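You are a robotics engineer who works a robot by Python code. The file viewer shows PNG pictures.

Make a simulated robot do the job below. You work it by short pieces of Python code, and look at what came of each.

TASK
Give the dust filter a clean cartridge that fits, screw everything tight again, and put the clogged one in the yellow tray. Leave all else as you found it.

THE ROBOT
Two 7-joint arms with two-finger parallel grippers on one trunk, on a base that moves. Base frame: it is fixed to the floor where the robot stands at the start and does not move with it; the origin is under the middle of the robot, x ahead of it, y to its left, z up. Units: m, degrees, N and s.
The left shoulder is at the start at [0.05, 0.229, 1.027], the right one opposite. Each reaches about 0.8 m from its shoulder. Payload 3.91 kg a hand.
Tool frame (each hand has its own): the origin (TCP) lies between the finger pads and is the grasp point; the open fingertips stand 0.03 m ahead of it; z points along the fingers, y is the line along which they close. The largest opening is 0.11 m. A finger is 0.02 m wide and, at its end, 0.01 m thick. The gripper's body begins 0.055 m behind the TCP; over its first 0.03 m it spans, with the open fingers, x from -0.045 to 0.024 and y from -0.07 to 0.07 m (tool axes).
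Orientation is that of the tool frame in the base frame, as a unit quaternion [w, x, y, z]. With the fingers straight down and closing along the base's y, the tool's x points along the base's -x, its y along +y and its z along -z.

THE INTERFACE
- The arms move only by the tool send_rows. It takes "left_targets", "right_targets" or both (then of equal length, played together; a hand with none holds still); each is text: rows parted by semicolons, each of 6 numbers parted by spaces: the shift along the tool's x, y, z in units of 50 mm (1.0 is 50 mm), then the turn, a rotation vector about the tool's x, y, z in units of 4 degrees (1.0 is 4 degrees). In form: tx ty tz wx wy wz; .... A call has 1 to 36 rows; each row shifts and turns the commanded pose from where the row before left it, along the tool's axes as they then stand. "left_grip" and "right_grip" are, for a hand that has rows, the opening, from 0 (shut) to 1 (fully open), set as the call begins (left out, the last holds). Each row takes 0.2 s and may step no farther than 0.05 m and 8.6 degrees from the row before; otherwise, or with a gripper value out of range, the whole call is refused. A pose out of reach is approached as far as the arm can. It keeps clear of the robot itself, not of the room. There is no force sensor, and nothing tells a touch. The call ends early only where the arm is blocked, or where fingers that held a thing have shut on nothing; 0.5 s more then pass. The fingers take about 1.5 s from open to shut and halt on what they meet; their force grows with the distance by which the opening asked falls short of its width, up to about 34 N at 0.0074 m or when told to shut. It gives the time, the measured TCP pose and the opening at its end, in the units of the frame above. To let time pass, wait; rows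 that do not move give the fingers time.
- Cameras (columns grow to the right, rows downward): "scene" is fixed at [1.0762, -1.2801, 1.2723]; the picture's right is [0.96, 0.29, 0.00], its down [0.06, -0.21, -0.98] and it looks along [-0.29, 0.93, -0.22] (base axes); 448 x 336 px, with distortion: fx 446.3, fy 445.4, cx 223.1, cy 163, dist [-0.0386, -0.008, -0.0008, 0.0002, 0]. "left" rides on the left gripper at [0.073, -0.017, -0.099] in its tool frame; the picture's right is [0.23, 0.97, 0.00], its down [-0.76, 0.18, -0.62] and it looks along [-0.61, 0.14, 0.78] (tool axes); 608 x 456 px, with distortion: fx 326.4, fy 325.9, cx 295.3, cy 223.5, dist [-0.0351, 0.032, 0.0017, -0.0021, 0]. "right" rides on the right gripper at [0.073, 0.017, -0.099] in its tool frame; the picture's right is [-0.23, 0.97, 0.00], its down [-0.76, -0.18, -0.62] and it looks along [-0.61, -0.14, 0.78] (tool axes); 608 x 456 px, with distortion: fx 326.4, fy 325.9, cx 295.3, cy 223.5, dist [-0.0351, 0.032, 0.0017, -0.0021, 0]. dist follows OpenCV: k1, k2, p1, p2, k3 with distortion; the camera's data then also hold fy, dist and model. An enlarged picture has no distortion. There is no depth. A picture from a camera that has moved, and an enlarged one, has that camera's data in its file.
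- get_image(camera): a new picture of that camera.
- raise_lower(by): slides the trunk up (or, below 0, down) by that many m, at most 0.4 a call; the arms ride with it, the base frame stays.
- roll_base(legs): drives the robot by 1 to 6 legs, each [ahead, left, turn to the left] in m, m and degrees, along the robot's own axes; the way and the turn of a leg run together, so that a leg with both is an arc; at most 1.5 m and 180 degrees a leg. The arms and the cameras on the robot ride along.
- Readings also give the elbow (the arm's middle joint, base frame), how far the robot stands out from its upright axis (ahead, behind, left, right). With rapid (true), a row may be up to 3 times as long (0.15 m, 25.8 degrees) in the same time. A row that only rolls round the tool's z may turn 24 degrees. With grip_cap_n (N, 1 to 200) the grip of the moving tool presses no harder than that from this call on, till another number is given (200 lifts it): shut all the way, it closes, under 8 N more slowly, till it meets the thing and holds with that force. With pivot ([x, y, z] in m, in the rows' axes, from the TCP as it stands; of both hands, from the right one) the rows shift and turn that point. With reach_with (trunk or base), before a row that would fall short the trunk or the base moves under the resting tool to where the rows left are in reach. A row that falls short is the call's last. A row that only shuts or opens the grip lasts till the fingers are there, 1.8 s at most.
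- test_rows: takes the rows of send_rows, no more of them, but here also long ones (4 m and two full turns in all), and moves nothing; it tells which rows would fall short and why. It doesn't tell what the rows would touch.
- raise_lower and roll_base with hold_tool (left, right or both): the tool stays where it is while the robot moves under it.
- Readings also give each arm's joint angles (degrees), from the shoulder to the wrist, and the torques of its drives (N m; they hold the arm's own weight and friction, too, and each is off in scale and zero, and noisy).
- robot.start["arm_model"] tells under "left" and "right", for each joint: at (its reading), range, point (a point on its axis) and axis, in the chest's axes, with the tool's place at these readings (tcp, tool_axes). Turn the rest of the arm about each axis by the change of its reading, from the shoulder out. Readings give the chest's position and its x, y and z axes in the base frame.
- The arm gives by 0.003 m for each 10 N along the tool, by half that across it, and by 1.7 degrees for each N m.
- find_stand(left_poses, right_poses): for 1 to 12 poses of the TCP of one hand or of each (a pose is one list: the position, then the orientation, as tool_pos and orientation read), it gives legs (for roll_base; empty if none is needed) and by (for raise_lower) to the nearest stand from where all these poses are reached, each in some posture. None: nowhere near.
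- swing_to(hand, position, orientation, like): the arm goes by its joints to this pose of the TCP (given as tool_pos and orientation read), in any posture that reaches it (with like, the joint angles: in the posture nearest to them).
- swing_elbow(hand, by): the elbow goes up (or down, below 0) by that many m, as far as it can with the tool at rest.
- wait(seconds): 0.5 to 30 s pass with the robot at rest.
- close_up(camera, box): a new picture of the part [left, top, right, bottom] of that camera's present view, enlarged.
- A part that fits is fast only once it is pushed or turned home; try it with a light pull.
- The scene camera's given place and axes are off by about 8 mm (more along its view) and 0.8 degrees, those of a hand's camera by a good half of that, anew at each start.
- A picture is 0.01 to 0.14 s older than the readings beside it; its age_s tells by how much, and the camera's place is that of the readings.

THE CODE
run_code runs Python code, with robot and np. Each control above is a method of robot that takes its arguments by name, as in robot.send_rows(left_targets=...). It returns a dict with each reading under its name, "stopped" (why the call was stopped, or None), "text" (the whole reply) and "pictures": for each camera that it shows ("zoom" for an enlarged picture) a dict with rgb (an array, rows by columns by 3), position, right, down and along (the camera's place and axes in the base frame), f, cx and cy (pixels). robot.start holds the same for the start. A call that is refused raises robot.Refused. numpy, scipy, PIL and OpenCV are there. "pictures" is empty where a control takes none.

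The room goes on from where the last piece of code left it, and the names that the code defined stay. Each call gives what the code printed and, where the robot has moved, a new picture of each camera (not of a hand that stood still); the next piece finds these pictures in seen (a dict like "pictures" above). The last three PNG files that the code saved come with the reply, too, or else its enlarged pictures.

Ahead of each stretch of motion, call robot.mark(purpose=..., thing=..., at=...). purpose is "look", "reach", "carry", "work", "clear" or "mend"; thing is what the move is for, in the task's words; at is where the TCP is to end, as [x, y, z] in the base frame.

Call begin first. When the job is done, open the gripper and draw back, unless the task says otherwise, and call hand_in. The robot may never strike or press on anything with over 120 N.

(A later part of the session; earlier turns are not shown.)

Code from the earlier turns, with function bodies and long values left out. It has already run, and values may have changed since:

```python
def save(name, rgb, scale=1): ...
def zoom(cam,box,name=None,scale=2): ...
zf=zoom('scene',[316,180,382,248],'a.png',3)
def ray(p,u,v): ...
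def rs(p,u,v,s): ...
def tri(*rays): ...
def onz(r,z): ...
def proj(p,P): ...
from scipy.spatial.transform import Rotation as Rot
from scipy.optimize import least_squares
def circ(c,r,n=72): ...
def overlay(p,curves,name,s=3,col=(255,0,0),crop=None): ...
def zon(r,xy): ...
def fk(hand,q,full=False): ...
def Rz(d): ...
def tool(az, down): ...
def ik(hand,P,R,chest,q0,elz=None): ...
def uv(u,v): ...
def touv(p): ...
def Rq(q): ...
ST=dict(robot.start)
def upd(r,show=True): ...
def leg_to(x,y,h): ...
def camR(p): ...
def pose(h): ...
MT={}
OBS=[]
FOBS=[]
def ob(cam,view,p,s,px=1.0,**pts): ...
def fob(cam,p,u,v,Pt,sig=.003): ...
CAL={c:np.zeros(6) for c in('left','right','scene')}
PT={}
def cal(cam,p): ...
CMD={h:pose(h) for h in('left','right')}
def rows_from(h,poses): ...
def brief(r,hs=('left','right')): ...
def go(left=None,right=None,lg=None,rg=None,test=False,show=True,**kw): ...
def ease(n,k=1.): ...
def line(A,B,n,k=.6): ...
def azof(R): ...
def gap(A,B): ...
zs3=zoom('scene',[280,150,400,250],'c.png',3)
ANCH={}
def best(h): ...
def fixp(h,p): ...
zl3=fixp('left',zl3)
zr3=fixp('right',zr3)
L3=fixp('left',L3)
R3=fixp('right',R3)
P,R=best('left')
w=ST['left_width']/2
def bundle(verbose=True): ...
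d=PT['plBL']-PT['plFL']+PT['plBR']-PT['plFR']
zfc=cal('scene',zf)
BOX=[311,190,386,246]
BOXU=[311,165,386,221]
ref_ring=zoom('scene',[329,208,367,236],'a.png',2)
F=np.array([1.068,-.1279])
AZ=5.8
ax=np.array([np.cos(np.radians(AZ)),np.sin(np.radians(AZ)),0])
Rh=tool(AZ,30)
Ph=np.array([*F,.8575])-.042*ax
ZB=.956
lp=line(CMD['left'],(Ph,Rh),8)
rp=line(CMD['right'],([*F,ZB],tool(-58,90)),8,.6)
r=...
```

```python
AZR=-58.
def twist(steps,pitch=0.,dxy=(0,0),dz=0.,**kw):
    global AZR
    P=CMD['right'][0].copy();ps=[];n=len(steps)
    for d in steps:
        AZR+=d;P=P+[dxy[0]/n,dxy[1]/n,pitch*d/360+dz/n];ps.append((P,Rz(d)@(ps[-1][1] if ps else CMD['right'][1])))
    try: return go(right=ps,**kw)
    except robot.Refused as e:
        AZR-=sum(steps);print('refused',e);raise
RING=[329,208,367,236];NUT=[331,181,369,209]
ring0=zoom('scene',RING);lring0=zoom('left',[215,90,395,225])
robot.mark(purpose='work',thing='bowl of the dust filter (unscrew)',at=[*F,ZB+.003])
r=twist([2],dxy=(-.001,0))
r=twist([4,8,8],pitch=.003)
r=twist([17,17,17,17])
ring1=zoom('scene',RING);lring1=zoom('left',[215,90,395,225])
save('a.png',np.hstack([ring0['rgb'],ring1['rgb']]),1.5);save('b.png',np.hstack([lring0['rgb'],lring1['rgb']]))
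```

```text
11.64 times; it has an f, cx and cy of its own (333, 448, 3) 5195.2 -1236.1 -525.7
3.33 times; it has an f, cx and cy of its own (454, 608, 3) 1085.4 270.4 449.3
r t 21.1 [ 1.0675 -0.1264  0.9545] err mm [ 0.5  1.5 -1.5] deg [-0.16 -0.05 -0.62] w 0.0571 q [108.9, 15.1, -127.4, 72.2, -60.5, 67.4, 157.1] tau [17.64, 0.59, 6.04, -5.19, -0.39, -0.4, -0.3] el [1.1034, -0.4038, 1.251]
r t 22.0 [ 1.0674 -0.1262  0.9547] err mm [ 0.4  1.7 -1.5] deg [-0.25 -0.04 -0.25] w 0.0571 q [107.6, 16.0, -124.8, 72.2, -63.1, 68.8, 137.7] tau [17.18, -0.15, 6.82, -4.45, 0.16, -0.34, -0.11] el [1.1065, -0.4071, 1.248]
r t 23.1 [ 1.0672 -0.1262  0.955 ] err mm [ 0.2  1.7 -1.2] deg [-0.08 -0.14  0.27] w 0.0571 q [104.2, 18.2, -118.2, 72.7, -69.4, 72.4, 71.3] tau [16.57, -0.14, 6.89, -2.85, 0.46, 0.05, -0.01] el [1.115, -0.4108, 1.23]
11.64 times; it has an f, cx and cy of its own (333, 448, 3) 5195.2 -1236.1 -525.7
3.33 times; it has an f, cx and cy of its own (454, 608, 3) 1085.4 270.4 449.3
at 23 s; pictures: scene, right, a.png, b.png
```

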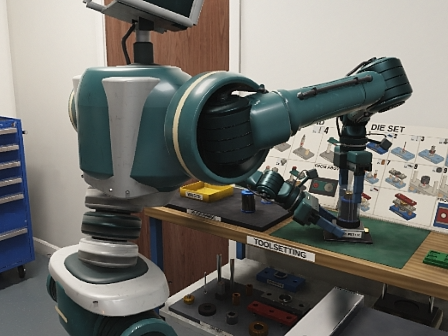

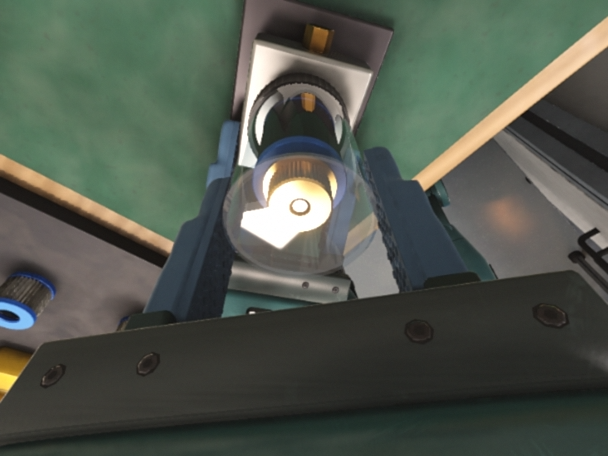

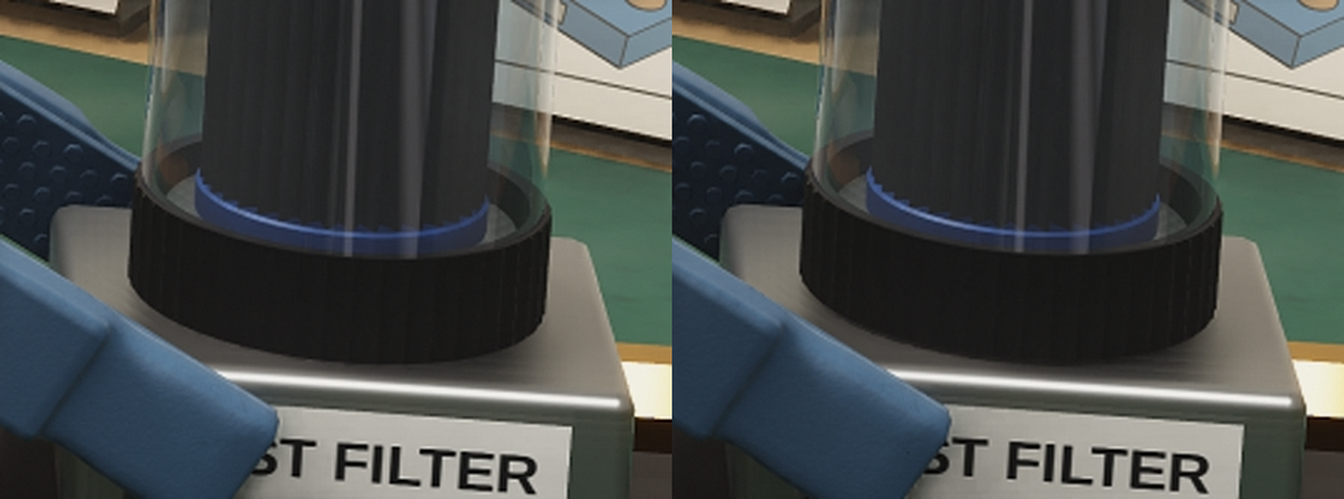

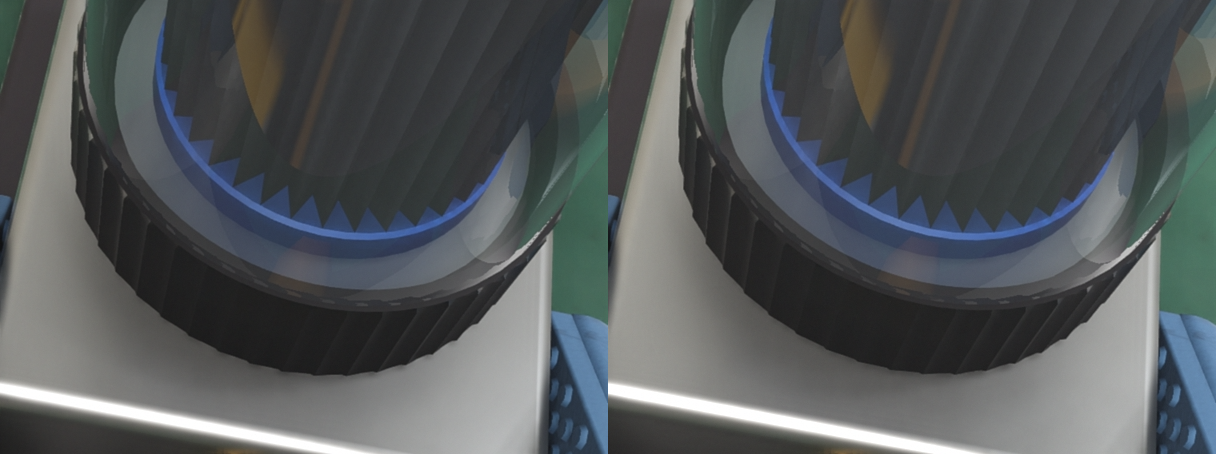

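```python
from scipy import ndimage as ndi
def zoom(cam,box,name=None,scale=2):
    z=robot.close_up(camera=cam,box=box)['pictures']['zoom']
    if name: save(name,z['rgb'],scale)
    return z
def edges(z,c0,c1,r0,r1,th=2.0):
    g=z['rgb'].astype(float).mean(2)[:,c0:c1].mean(1);d=ndi.gaussian_filter1d(g,1,order=1);a=np.abs(d);out=[]
    for i in range(max(r0,1),min(r1,len(a)-1)):
        if a[i]>th and a[i]>=a[i-1] and a[i]>a[i+1]:
            out.append((round(i+.5*(a[i-1]-a[i+1])/(a[i-1]-2*a[i]+a[i+1]),2),round(d[i],1)))
    return [(float(a),float(b)) for a,b in out]
for z in(ref_ring,ring0,ring1): print(edges(z,245,262,140,285))
r=twist([12]+[22]*9+[14,6],pitch=.003)
ring2=zoom('scene',RING,'a.png');print(edges(ring2,245,262,130,285))
```

```text
[(155.0, 12.1), (158.49, -9.4), (172.58, -7.5), (242.95, 8.5), (254.45, 34.6), (260.42, -33.0), (269.42, 2.4), (275.19, 35.1), (279.04, -2.1)]
[(154.98, 11.4), (158.58, -9.4), (169.34, -2.7), (172.44, -5.3), (242.9, 8.4), (254.49, 35.4), (260.38, -33.1), (269.43, 2.0), (275.16, 33.2)]
[(154.33, 12.7), (157.7, -12.1), (169.49, -6.8), (244.29, 7.3), (253.91, 37.6), (259.58, -34.2), (269.0, 2.6), (274.34, 34.6)]
r t 25.9 [ 1.0686 -0.1277  0.9566] err mm [ 1.6  0.2 -1.5] deg [-0.23  0.26  0.05] w 0.0571 q [95.2, 21.3, -102.5, 72.3, -81.9, 81.5, -156.6] tau [18.33, 0.66, 7.99, -2.17, 0.09, 0.0, -0.02] el [1.1291, -0.4192, 1.1884]
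[(154.32, 8.4), (157.78, -8.5), (164.02, -6.4), (234.29, 7.5), (237.52, -5.1), (243.9, 4.6), (254.04, 37.8), (259.23, -34.5), (268.87, 2.1), (274.28, 30.3)]
at 26 s; pictures: scene, right, a.png
```

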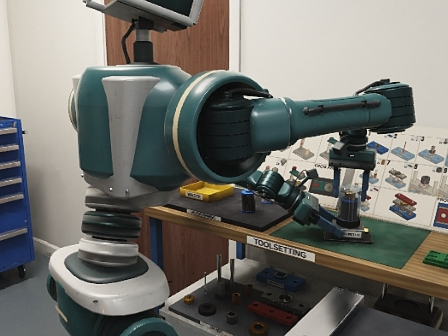

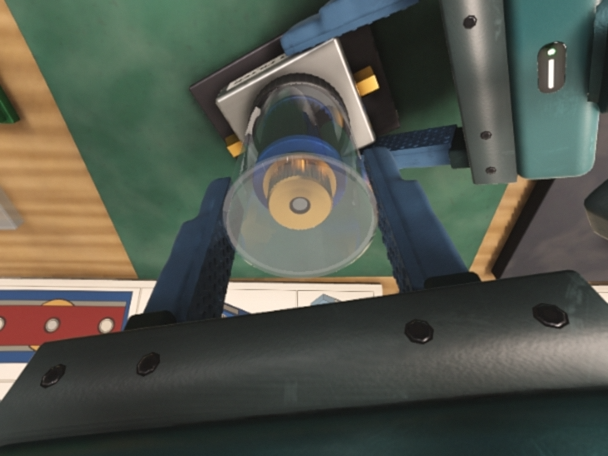

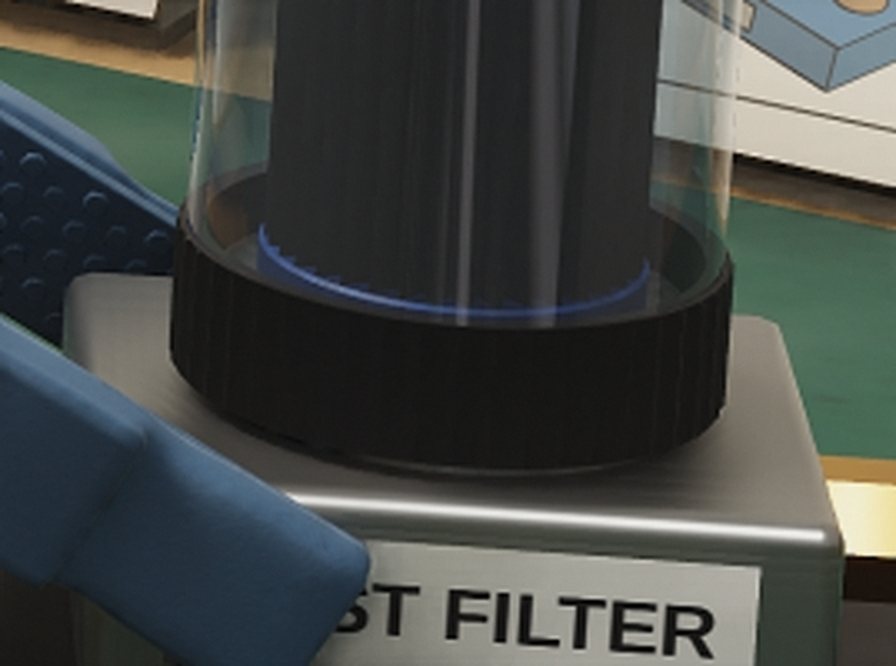

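```python
def grip(h,w,**kw):
    return go(**{h:[CMD[h]],h[0]+'g':w},**kw)
def steps(total,mx=23.):
    n=max(1,int(np.ceil(abs(total)/mx+.9)))
    w=np.ones(n)
    if n>2: w[0]=w[-1]=.55
    return list(w/w.sum()*total)
def regrip(back,wopen,**kw):
    grip('right',wopen,show=False);twist(steps(back),show=False,**kw);return grip('right',0)
BT=320
r=regrip(-320,.074)
r=twist(steps(322),pitch=.0021,dz=.001);BT+=322
ring3=zoom('scene',RING,'a.png');print(edges(ring3,245,262,130,285))
```

```text
r t 31.1 [ 1.0676 -0.1262  0.957 ] err mm [ 0.6  1.7 -1.1] deg [ 0.1  -0.06 -0.15] w 0.0574 q [109.3, 15.2, -127.4, 72.7, -60.7, 67.1, 159.1] tau [15.41, 0.38, 4.73, -2.72, 0.46, 0.55, 0.06] el [1.1036, -0.4075, 1.2559]
r t 34.6 [ 1.0693 -0.1269  0.9587] err mm [ 2.3  1.  -2.3] deg [ 0.07 -0.25  0.41] w 0.0574 q [95.7, 21.4, -102.6, 72.6, -82.0, 81.6, -158.7] tau [17.91, 0.72, 7.65, -1.45, 0.5, 0.57, 0.02] el [1.1298, -0.4204, 1.1919]
[(150.26, 3.6), (153.49, -2.9), (156.13, -5.7), (226.57, 10.2), (237.68, -4.4), (242.76, 3.2), (245.82, 2.6), (254.12, 38.1), (259.31, -34.4), (269.06, 2.8), (274.42, 28.2)]
at 35 s; pictures: scene, a.png
```

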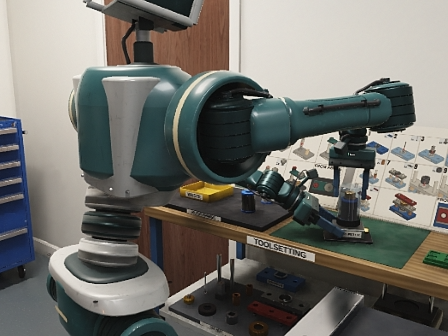

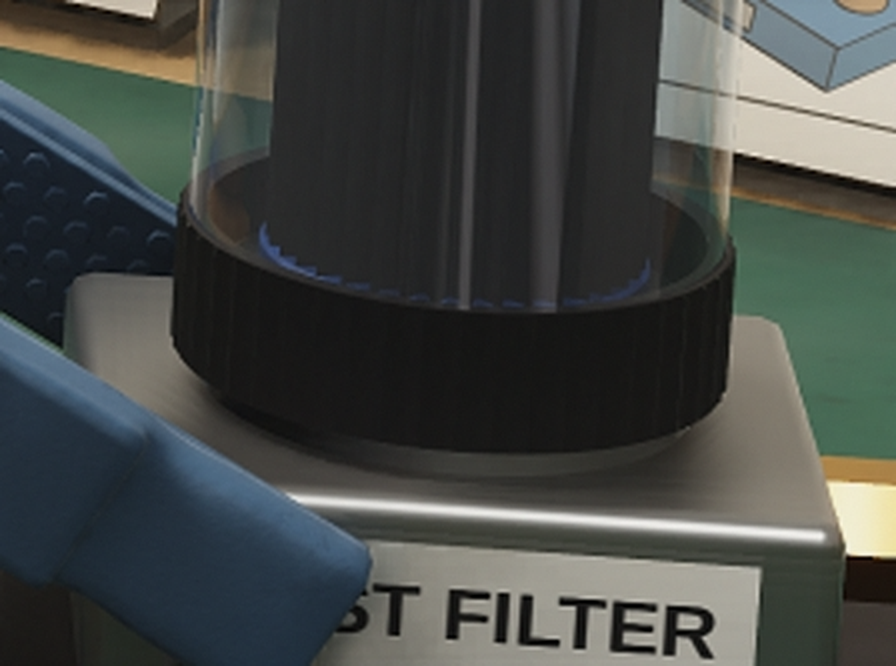

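```python
r=regrip(-322,.074,dz=-.0008)
r=twist(steps(322),pitch=.0021,dz=.0012);BT+=322
ring4=zoom('scene',RING,'a.png');print(edges(ring4,245,262,120,285))
```

```text
r t 39.7 [ 1.0677 -0.1261  0.959 ] err mm [ 0.7  1.8 -1.2] deg [ 0.1  -0.06 -0.15] w 0.0568 q [109.1, 15.5, -126.5, 72.5, -61.2, 67.9, 159.1] tau [15.49, -0.34, 5.39, -3.09, 0.57, 0.15, 0.05] el [1.1031, -0.4054, 1.2551]
r t 43.4 [ 1.0687 -0.1278  0.9626] err mm [ 1.7  0.1 -0.6] deg [ 0.22 -0.42  0.25] w 0.0568 q [96.0, 21.5, -102.4, 73.0, -82.1, 81.7, -158.1] tau [15.78, 0.23, 5.89, -1.53, 0.6, 0.4, 0.06] el [1.1286, -0.4176, 1.1919]
[(138.89, 2.8), (142.59, -6.9), (212.77, 11.3), (242.78, 2.6), (253.95, 38.3), (259.16, -34.5), (268.79, 2.4), (274.26, 30.5)]
at 43 s; pictures: scene, right, a.png
```

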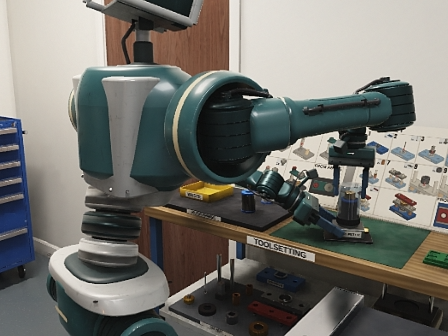

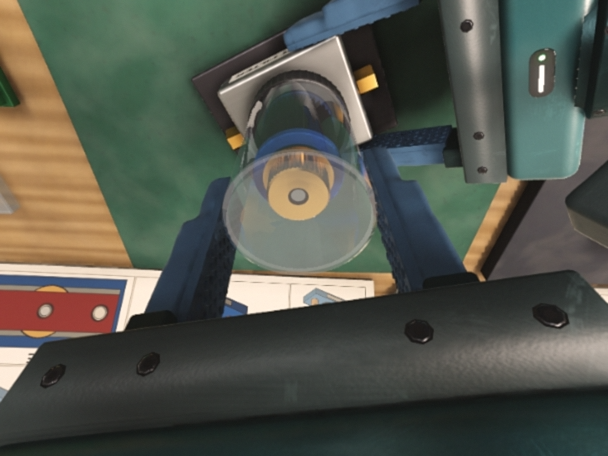

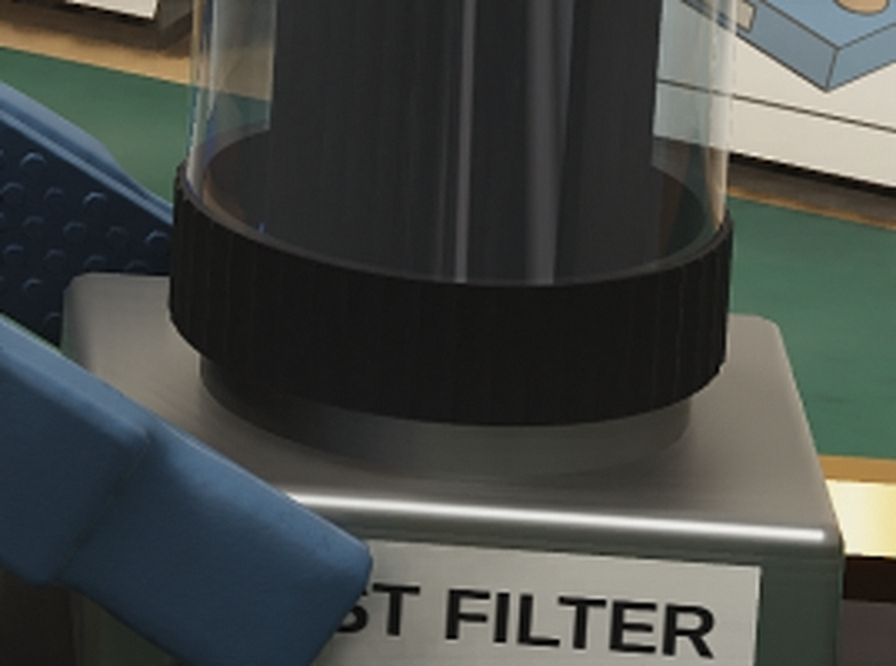

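```python
def oncyl(r,c,rad):
    o,d=r;a=d[:2]@d[:2];q=o[:2]-np.array(c);b=q@d[:2];t=(-b-np.sqrt(b*b-a*(q@q-rad*rad)))/a;return o+d*t
print('ring bottom',oncyl(ray(cal('scene',ref_ring),253,242.95),F,.0298),oncyl(ray(cal('scene',ring4),253,212.77),F+[-.0005,.0004],.0298))
def curve(pts,n,rad=.03,k=.8):
    pts=[np.array(p,float) for p in pts];D=[pts[0]]
    rads=rad if hasattr(rad,'__len__') else [rad]*(len(pts)-2)
    for i in range(1,len(pts)-1):
        a=pts[i-1]-pts[i];b=pts[i+1]-pts[i];la,lb=np.linalg.norm(a),np.linalg.norm(b)
        A=pts[i]+a/la*min(rads[i-1],la/2);B=pts[i]+b/lb*min(rads[i-1],lb/2)
        D+=[(1-t)**2*A+2*t*(1-t)*pts[i]+t*t*B for t in np.linspace(0,1,20)]
    D=np.array(D+[pts[-1]]);s=np.r_[0,np.cumsum(np.linalg.norm(np.diff(D,axis=0),axis=1)+1e-12)]
    return np.stack([np.interp(ease(n,k)*s[-1],s,D[:,j]) for j in range(3)],1)
def rpath(pts,n,turn=0,rad=.03,k=.9):
    Ps=curve([CMD['right'][0]]+pts,n,rad,k)
    return [(P,Rz(turn*s)@CMD['right'][1]) for P,s in zip(Ps,ease(n,0))]
def rmove(pts,n,turn=0,rad=.03,k=.9,**kw):
    global AZR
    r=go(right=rpath(pts,n,turn,rad,k),**kw)
    if not kw.get('test'): AZR+=turn
    return r
P=CMD['right'][0];BOWL_OFF=(P.copy(),AZR);print(P,AZR)
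PARK=np.array([1.192,-.178])
pts=[[P[0],P[1],1.072],[*PARK,1.072],[*PARK,.9215]]
rmove(pts,24,-190,rad=[.028,.05],test=True)
```

```text
ring bottom [ 1.0752 -0.1568  0.856 ] [ 1.0748 -0.1564  0.8628]
[ 1.067  -0.1279  0.9632] 264.0
every row is in reach
at 43 s; pictures: scene
```

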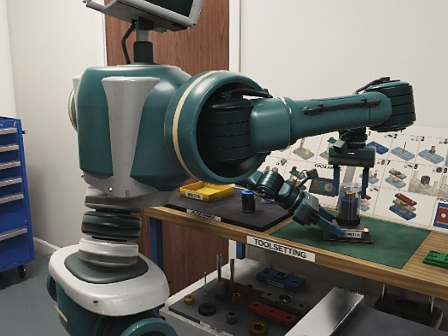

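```python
robot.mark(purpose='carry',thing='bowl of the dust filter (set aside on the mat)',at=[*PARK,.9215])
r=rmove(pts,24,-190,rad=[.028,.05])
z=zoom('scene',[315,175,425,257],'a.png',2.5)
zn=zoom('scene',NUT,'b.png');zrg=zoom('scene',RING,'c.png')
```

```text
r t 48.5 [ 1.1919 -0.1785  0.921 ] err mm [-0.1 -0.5 -0.5] deg [ 0.02  0.16 -0.1 ] w 0.0568 q [97.7, 31.1, -116.0, 66.0, -74.3, 73.0, 12.9] tau [15.89, 0.48, 4.63, -2.99, -0.2, -0.23, 0.08] el [1.1599, -0.4662, 1.1966]
at 48 s; pictures: scene, right, a.png, b.png, c.png
```

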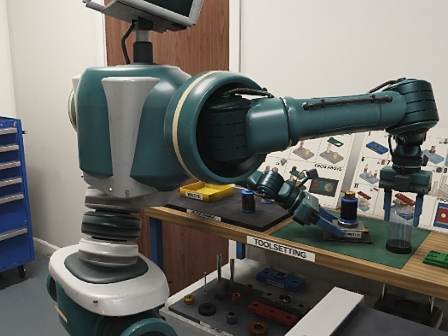

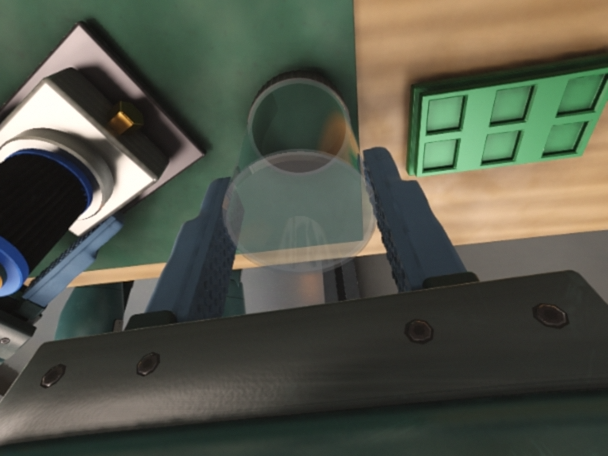

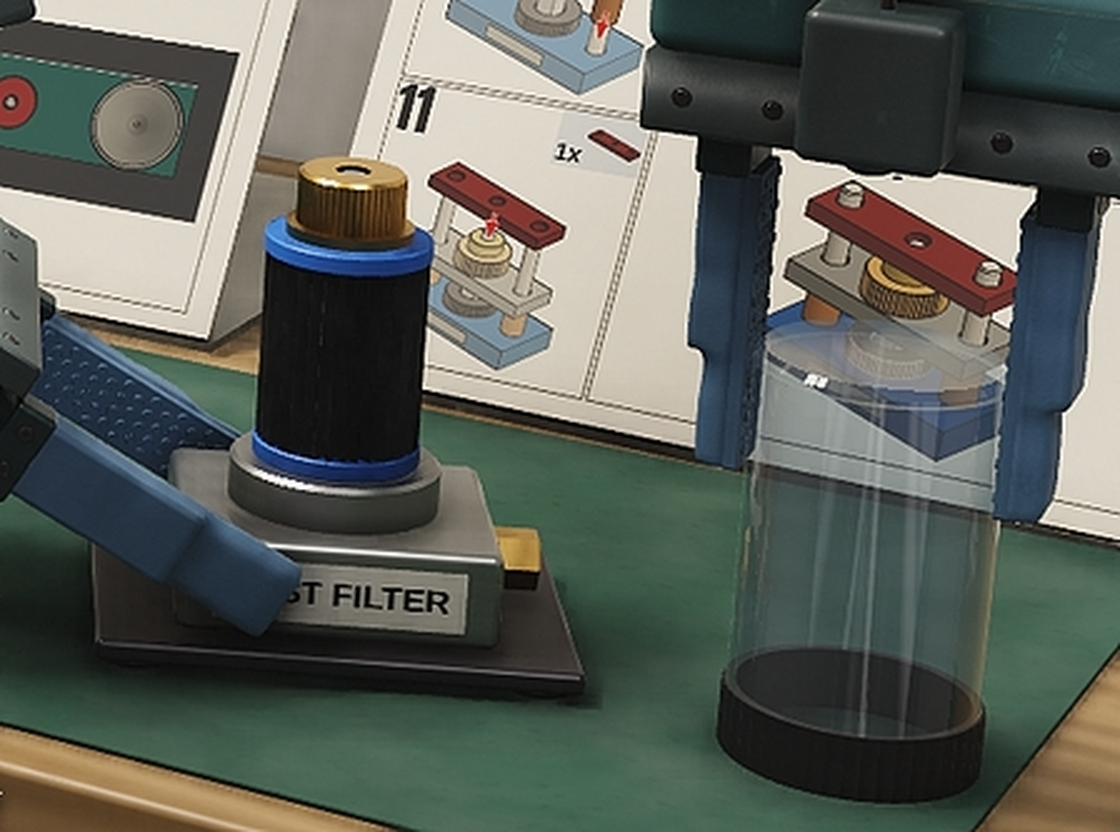

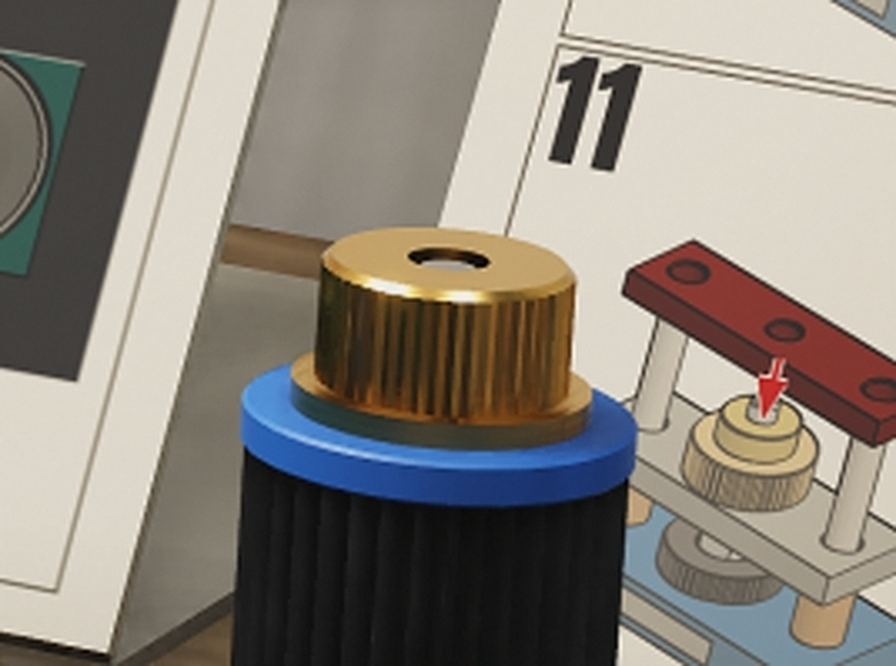

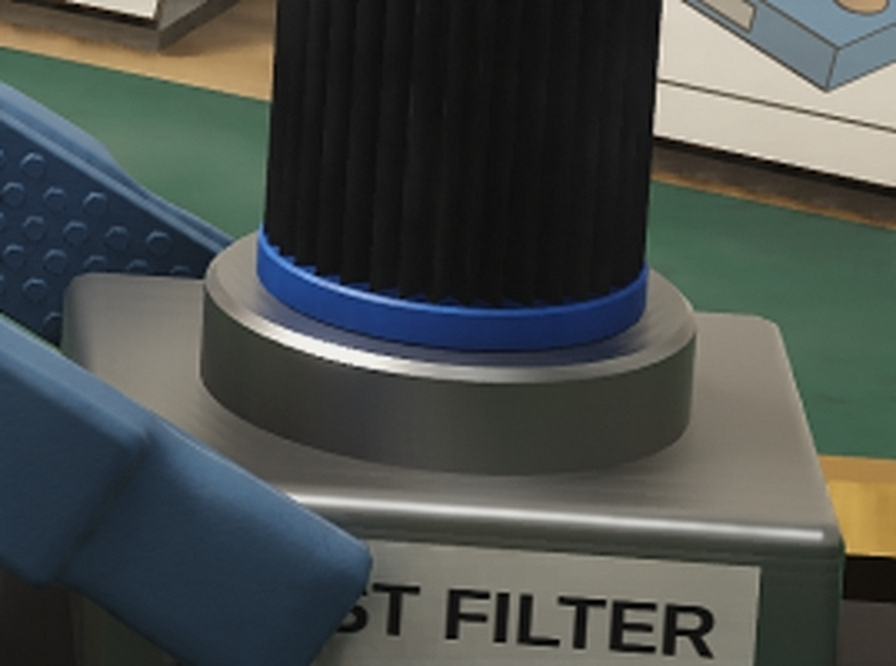

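```python
BOWL_PARK=(CMD['right'][0].copy(),AZR)
bp0=zoom('scene',[380,230,418,258])
robot.mark(purpose='clear',thing='bowl of the dust filter',at=[*PARK,.9215])
grip('right',.076,show=False)
bp1=zoom('scene',[380,230,418,258])
print(edges(bp0,220,235,150,320),edges(bp1,220,235,150,320))
ZN=.9642;NX=np.array([1.0672,-.1278])
robot.mark(purpose='reach',thing='brass nut on the cartridge',at=[*NX,ZN])
r=rmove([[*PARK,1.005],[*NX,1.005],[*NX,ZN]],17,-132,rad=[.04,.025])
zn=zoom('scene',[321,172,379,215],'a.png');zrn=zoom('right',[180,110,420,290],'b.png')
```

```text
[(180.91, 2.3), (206.64, 2.2), (210.95, -14.9), (284.89, 10.6), (290.58, 2.0)] [(181.01, 2.0), (206.79, 2.6), (211.01, -14.7), (284.82, 9.9)]
r t 52.8 [ 1.0678 -0.127   0.9625] err mm [ 0.6  0.8 -1.7] deg [-0.06 -0.1  -0.05] w 0.0756 q [109.5, 15.5, -126.6, 72.5, -60.7, 68.2, 158.8] tau [16.55, 1.11, 4.76, -4.01, -0.01, -0.04, 0.07] el [1.1041, -0.4088, 1.2553]
at 53 s; pictures: scene, right, a.png, b.png
```

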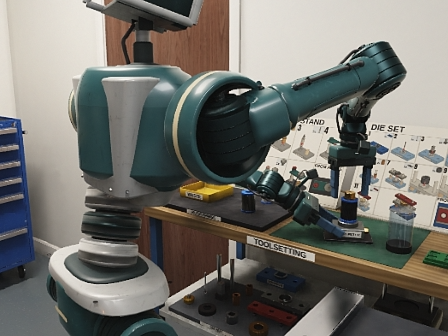

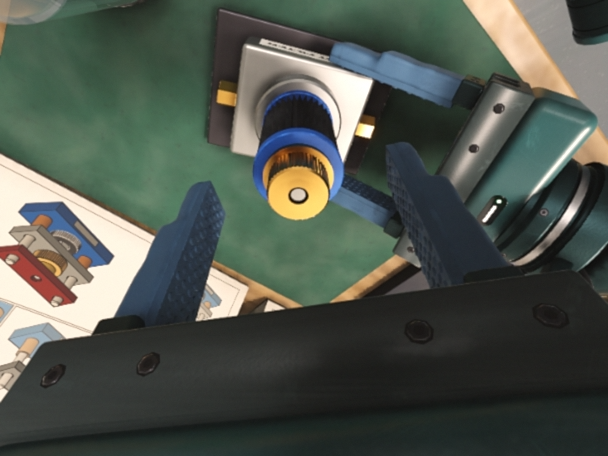

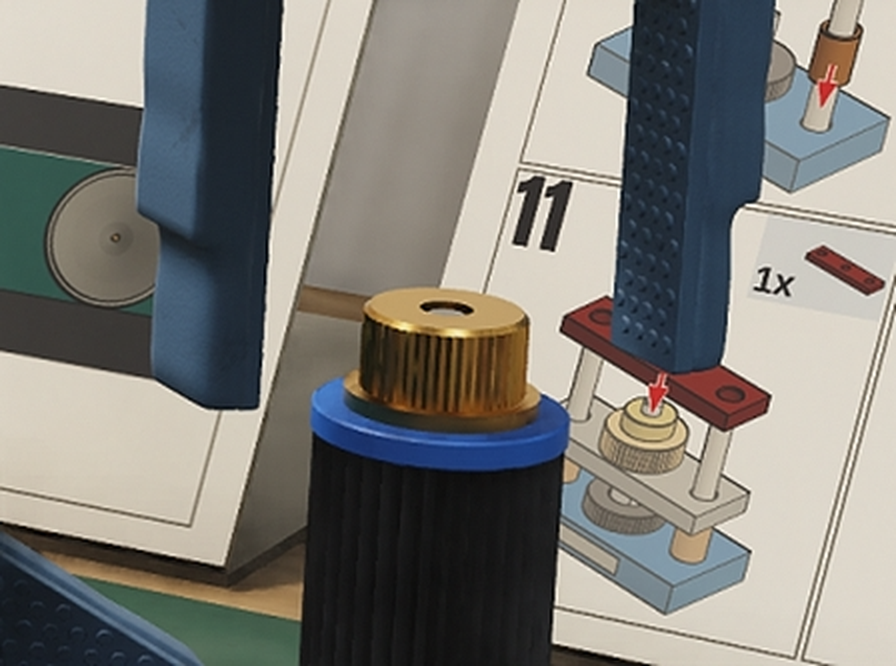

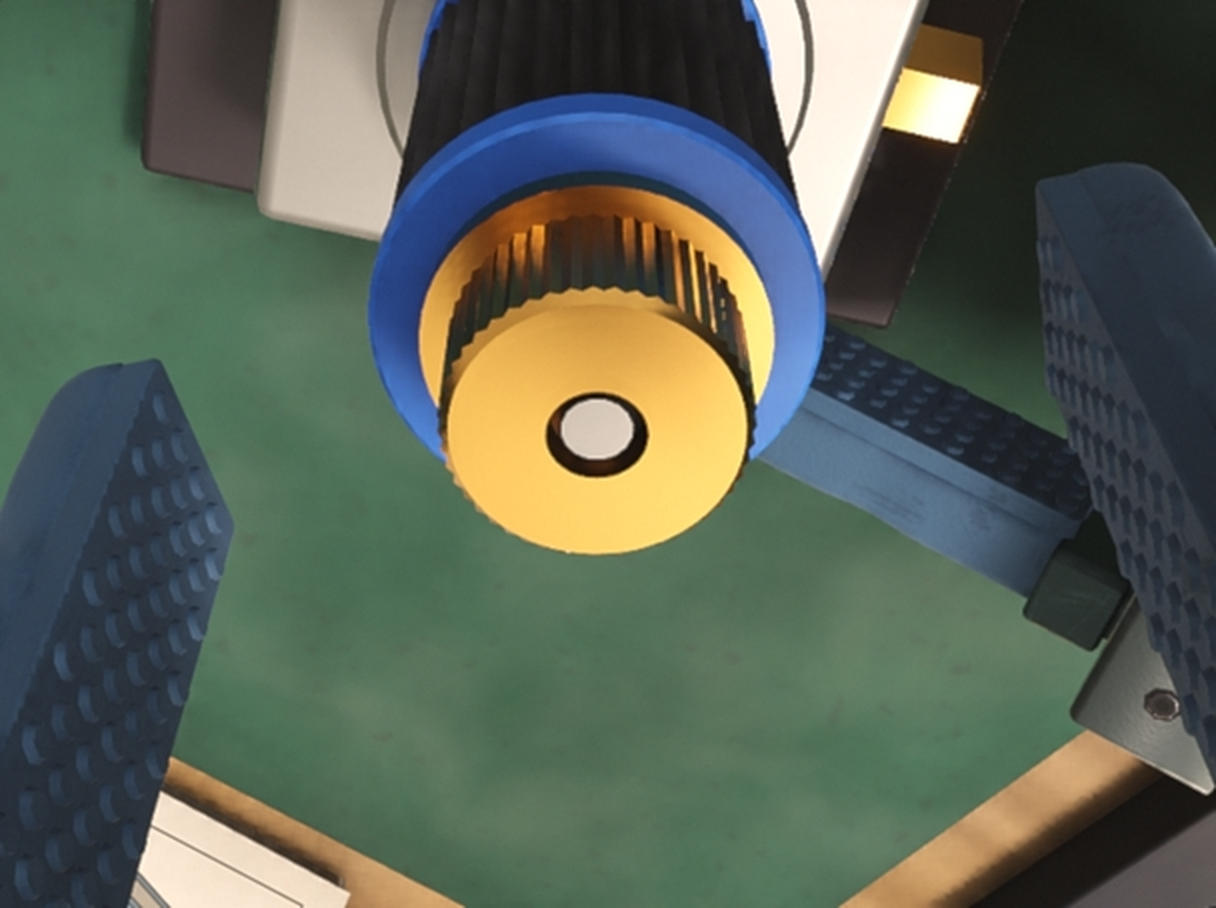

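```python
def hc(h,p): return cal(h,fixp(h,p))
def tc(h,p):
    q=dict(p);q['position']=MT[h][0];q['right'],q['down'],q['along']=MT[h][1].T;return cal(h,q)
Pn,e=tri(rs(hc('right',zrn),597,435,2),rs(cal('scene',zn),446,308,2));print(Pn,e)
P,R=best('right');print(P,R.T@(Pn-P))
zc_=cal('scene',zn)
print('flange top',oncyl(rs(zc_,445,421,2),Pn[:2],.016),'bot',oncyl(rs(zc_,445,433,2),Pn[:2],.016),'cart top',oncyl(rs(zc_,445,446,2),Pn[:2],.021))
zc_=cal('scene',zrg)
print('cart bot',oncyl(rs(zc_,470,349,2),Pn[:2],.021),'boss bot',oncyl(rs(zc_,470,474,2),Pn[:2],.0265))
```

```text
[ 1.0679 -0.1272  0.9446] [0.0005789450682809152, 0.0005789450682811388]
[ 1.0674 -0.1269  0.9628] [ 0.0005 -0.0002  0.0182]
flange top [ 1.0685 -0.1432  0.9298] bot [ 1.0686 -0.1432  0.9277] cart top [ 1.0688 -0.1482  0.927 ]
cart bot [ 1.0704 -0.148   0.8682] boss bot [ 1.0713 -0.1535  0.8558]
at 53 s; pictures: none, as the robot has not moved
```

```python
robot.mark(purpose='work',thing='brass nut (unscrew)',at=[*NX,ZN+.002])
r=grip('right',0)
nut0=zoom('scene',NUT)
r=twist([2])
r=twist([6,14]+[22]*13+[12],pitch=.0015);NT=320
nut1=zoom('scene',NUT)
save('a.png',np.hstack([nut0['rgb'],nut1['rgb']]),1.5)
zrn1=zoom('right',[180,110,420,290],'b.png')
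for z in (nut0,nut1): print(edges(z,215,230,80,270))
```

```text
r t 53.9 [ 1.0682 -0.1267  0.9627] err mm [ 1.   1.1 -1.5] deg [ 0.1  -0.06 -0.31] w 0.0244 q [109.5, 15.4, -126.6, 72.4, -60.7, 68.2, 159.0] tau [16.17, -0.04, 4.81, -3.93, 0.12, 0.05, -0.02] el [1.1031, -0.4048, 1.2537]
r t 54.4 [ 1.0681 -0.1269  0.9627] err mm [ 0.9  0.9 -1.5] deg [ 0.1  -0.05 -0.31] w 0.0246 q [109.5, 15.6, -126.4, 72.7, -61.1, 68.2, 157.3] tau [14.94, 0.69, 5.18, -2.95, 0.3, 0.47, -0.08] el [1.105, -0.409, 1.2547]
r t 58.0 [ 1.0688 -0.127   0.9639] err mm [ 1.6  0.8 -1.6] deg [0.09 0.08 0.3 ] w 0.0246 q [96.1, 21.5, -102.3, 72.7, -81.6, 82.0, -156.6] tau [15.46, 0.88, 5.95, -2.03, 0.28, 0.5, -0.01] el [1.1271, -0.4179, 1.1915]
[(114.26, -8.6), (123.65, -39.3), (129.85, 37.1), (134.62, 3.3), (142.63, -2.4), (146.5, 4.2), (150.2, -43.3), (224.73, 9.6), (230.25, 14.7), (233.73, -17.3), (251.84, -17.2)]
[(104.6, 2.1), (109.76, -8.3), (118.8, -39.8), (125.24, -2.4), (129.27, 39.1), (139.09, -5.3), (145.19, -31.3), (219.95, -9.6), (225.22, 16.5), (229.8, 6.4), (233.64, -19.4), (251.89, -11.9)]
at 58 s; pictures: scene, right, a.png, b.png
```

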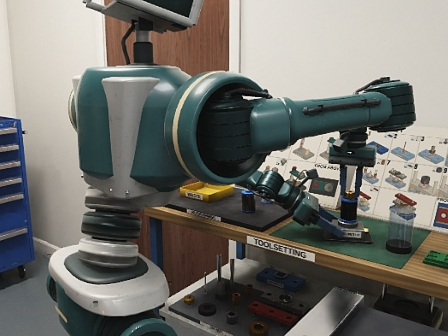

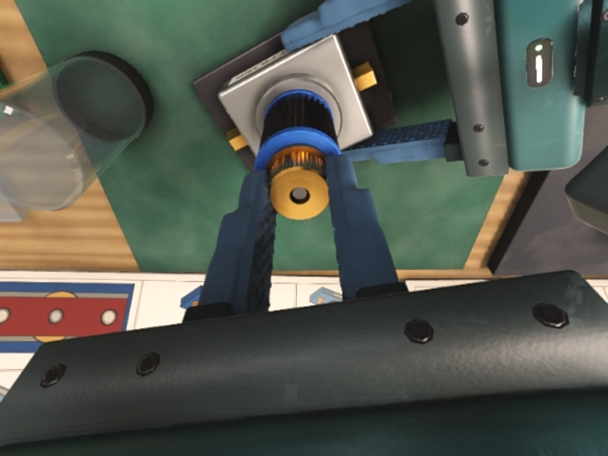

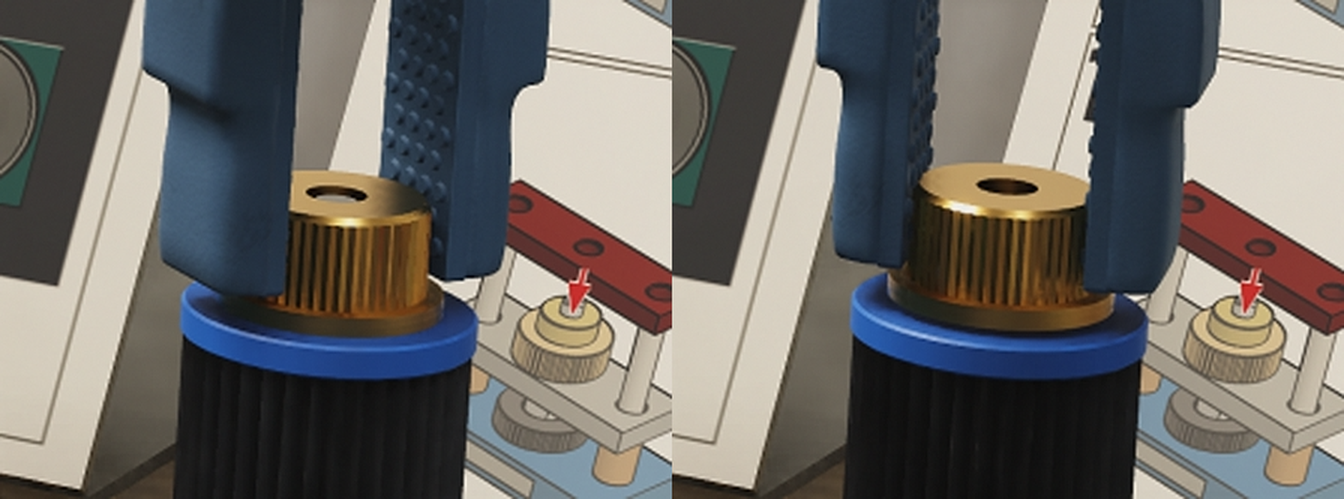

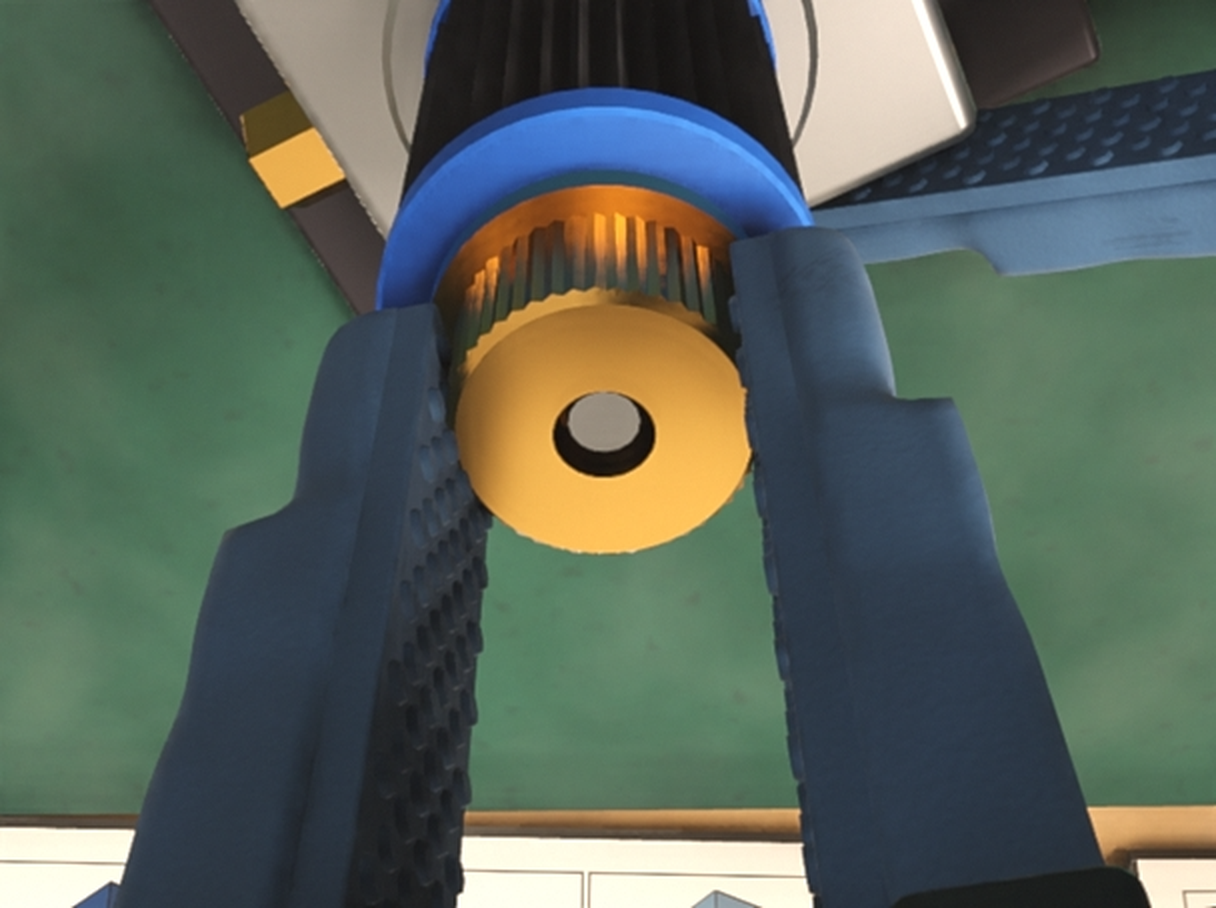

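```python
r=regrip(-320,.044,dz=.0002)
r=twist(steps(322),pitch=.00125,dz=.0014);NT+=322
nut2=zoom('scene',NUT,'a.png');print(edges(nut2,215,230,80,270))
```

```text
r t 63.0 [ 1.0667 -0.1277  0.9652] err mm [-0.5  0.1 -0.5] deg [-0.01 -0.26  0.26] w 0.0242 q [108.6, 16.3, -124.7, 72.8, -62.7, 69.3, 159.3] tau [15.78, 0.18, 5.0, -4.34, 0.0, 0.04, 0.03] el [1.1075, -0.4121, 1.2524]
r t 66.4 [ 1.0681 -0.128   0.9647] err mm [ 0.9 -0.2 -3.5] deg [-0.24  0.09  0.16] w 0.0242 q [95.7, 21.5, -101.7, 72.6, -82.0, 82.7, -158.4] tau [19.02, 0.86, 8.08, -2.67, -0.21, -0.09, -0.01] el [1.1294, -0.4189, 1.1911]
[(105.03, -6.7), (110.3, 2.2), (113.72, -43.8), (124.33, 41.6), (127.92, -2.2), (133.89, -7.0), (140.15, -31.0), (197.43, 2.4), (214.95, -12.6), (218.24, 2.7), (224.2, 14.7), (229.85, 8.5), (233.53, -18.2), (251.65, -11.6)]
at 66 s; pictures: scene, a.png
```

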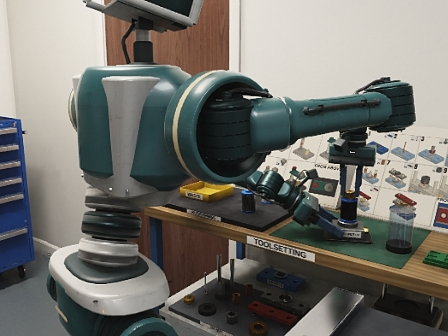

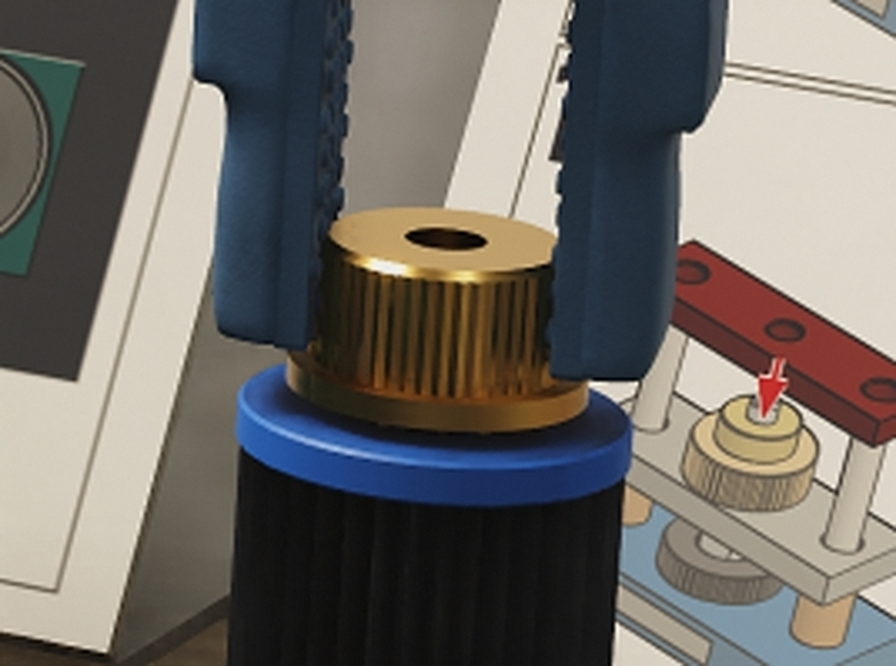

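```python
r=regrip(-322,.044,dz=-.0014)
r=twist(steps(322),pitch=.00125,dz=.0012);NT+=322
nut3=zoom('scene',NUT,'a.png');print(edges(nut3,215,230,80,270))
```

```text
r t 71.3 [ 1.0678 -0.127   0.9652] err mm [ 0.6  0.8 -1.6] deg [0. 0. 0.] w 0.0247 q [109.3, 16.0, -125.6, 72.7, -61.6, 68.9, 159.2] tau [15.46, 0.23, 5.11, -4.39, 0.01, 0.08, 0.01] el [1.105, -0.4086, 1.2557]
r t 74.7 [ 1.0674 -0.1271  0.9656] err mm [ 0.2  0.7 -3.6] deg [-0.09 -0.08  0.16] w 0.0246 q [96.0, 21.6, -101.6, 72.8, -81.9, 82.8, -158.4] tau [18.71, 0.75, 8.11, -2.84, -0.1, -0.08, -0.01] el [1.1304, -0.4206, 1.1919]
[(97.58, 3.3), (100.23, -5.1), (109.42, -40.7), (119.74, 47.6), (122.92, -3.3), (129.1, -4.7), (135.37, -31.3), (196.74, -3.7), (210.19, -12.3), (223.96, 13.4), (229.94, 7.7), (233.67, -19.1), (251.89, -11.7)]
at 75 s; pictures: scene, a.png
```

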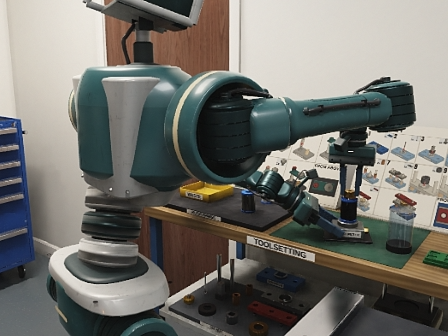

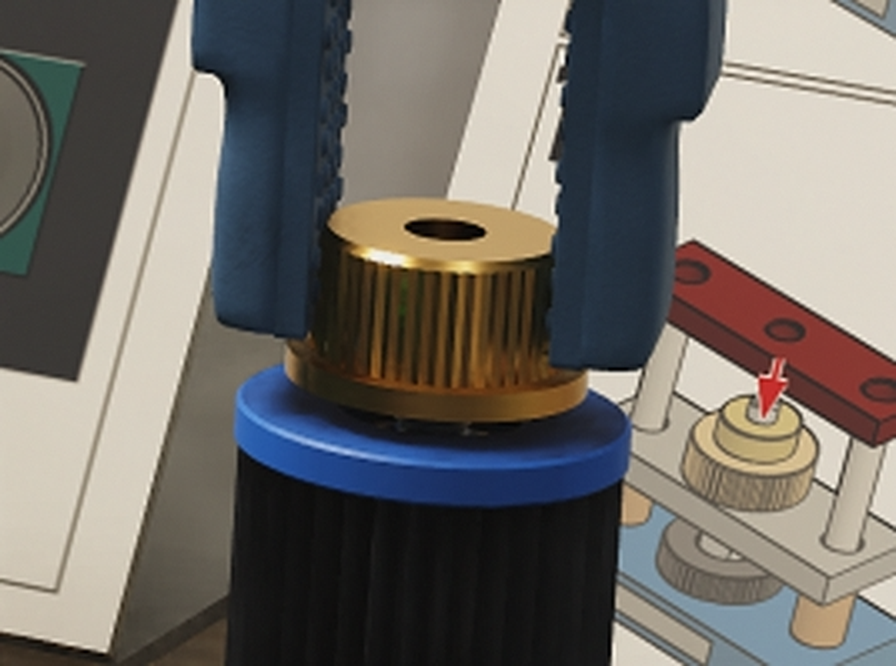

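```python
r=regrip(-322,.044,dz=-.0012)
r=twist(steps(322),pitch=.00125,dz=.0012);NT+=322
nut4=zoom('scene',NUT,'a.png');print(edges(nut4,215,230,70,270))
```

```text
r t 79.6 [ 1.0676 -0.1262  0.966 ] err mm [ 0.4  1.6 -2. ] deg [ 0.06  0.1  -0.15] w 0.0244 q [108.7, 16.4, -124.2, 72.6, -62.7, 69.7, 159.7] tau [16.02, 1.57, 4.91, -5.24, -0.34, -0.22, 0.0] el [1.1069, -0.41, 1.2508]
r t 83.0 [ 1.0667 -0.1274  0.9693] err mm [-0.5  0.4 -1. ] deg [ 0.17  0.15 -0.  ] w 0.0244 q [96.0, 21.7, -101.5, 72.7, -81.7, 82.7, -158.3] tau [16.01, 0.81, 6.48, -2.55, 0.13, 0.11, 0.01] el [1.1298, -0.4195, 1.1934]
[(88.05, 7.2), (98.99, -43.5), (109.18, 43.8), (118.2, -4.4), (125.04, -35.8), (183.0, 2.3), (186.59, -3.4), (199.89, -9.0), (203.14, 2.3), (208.57, 2.4), (223.92, 11.8), (229.96, 7.0), (233.7, -20.0), (252.02, -11.4)]
at 83 s; pictures: scene, a.png
```

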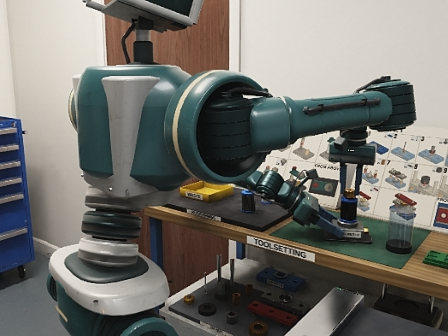

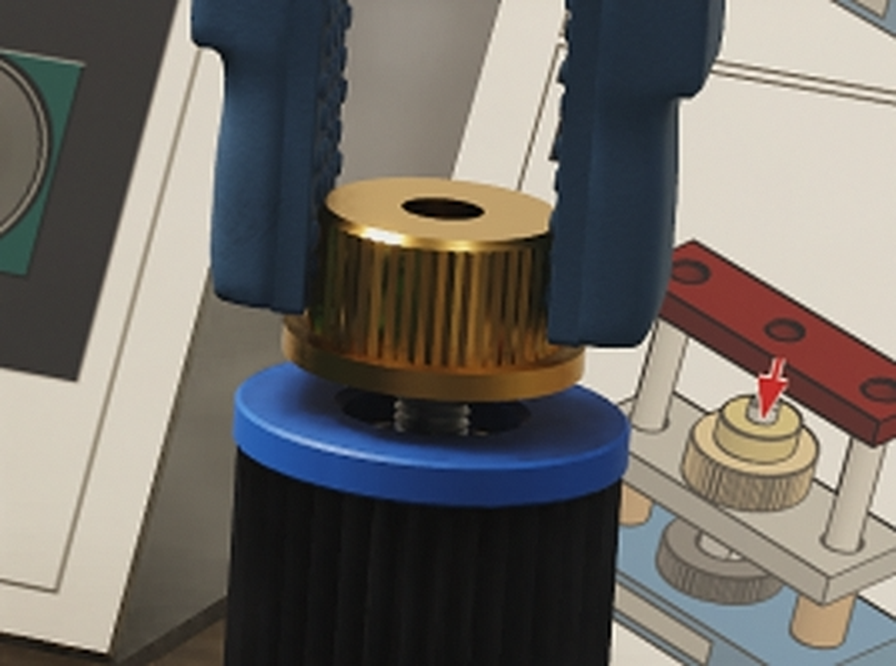

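```python
NUT_OFF=(CMD['right'][0].copy(),AZR);print(NUT_OFF)
zrn4=zoom('right',[180,110,420,290])
WAIT=np.array([1.21,-.21,1.012])
robot.mark(purpose='carry',thing='brass nut (lift off and hold aside)',at=list(WAIT))
r=rmove([[*NX,1.012],WAIT],11,0,rad=.02,k=1.)
Rc=tool(AZ,52);Pc=np.array([1.0668,-.1275,.909])
lp=line(CMD['left'],(Pc,Rc),7)
go(lp,test=True)
if not r['stopped']:
    robot.mark(purpose='reach',thing='clogged cartridge',at=list(Pc))
    grip('left',.086,show=False)
    r=go(lp)
zn=zoom('scene',[311,180,386,236],'a.png',2.5);zlc=zoom('left',[180,110,420,290],'b.png')
```

```text
(array([ 1.0672, -0.1278,  0.9703]), np.float64(264.0))
r t 85.3 [ 1.1848 -0.1962  1.0108] err mm [-25.2  13.8  -1.2] deg [-0.1 -0.4 -0. ] w 0.0244 q [92.4, 37.9, -87.0, 73.8, -89.7, 94.8, -172.5] tau [16.1, 0.12, 6.16, -1.1, 0.17, -0.08, 0.09] el [1.1751, -0.4973, 1.1754]
every row is in reach
l t 88.8 [ 1.0688 -0.1277  0.9099] err mm [ 2.  -0.2  0.9] deg [-0.06  0.    0.36] w 0.086 q [79.0, 7.8, -94.4, 76.5, -116.2, 46.8, 27.9] tau [15.32, -1.83, 5.88, 1.01, -0.06, -0.19, -0.05] el [0.6595, -0.0871, 1.1036]
at 89 s; pictures: scene, right, left, a.png, b.png
```

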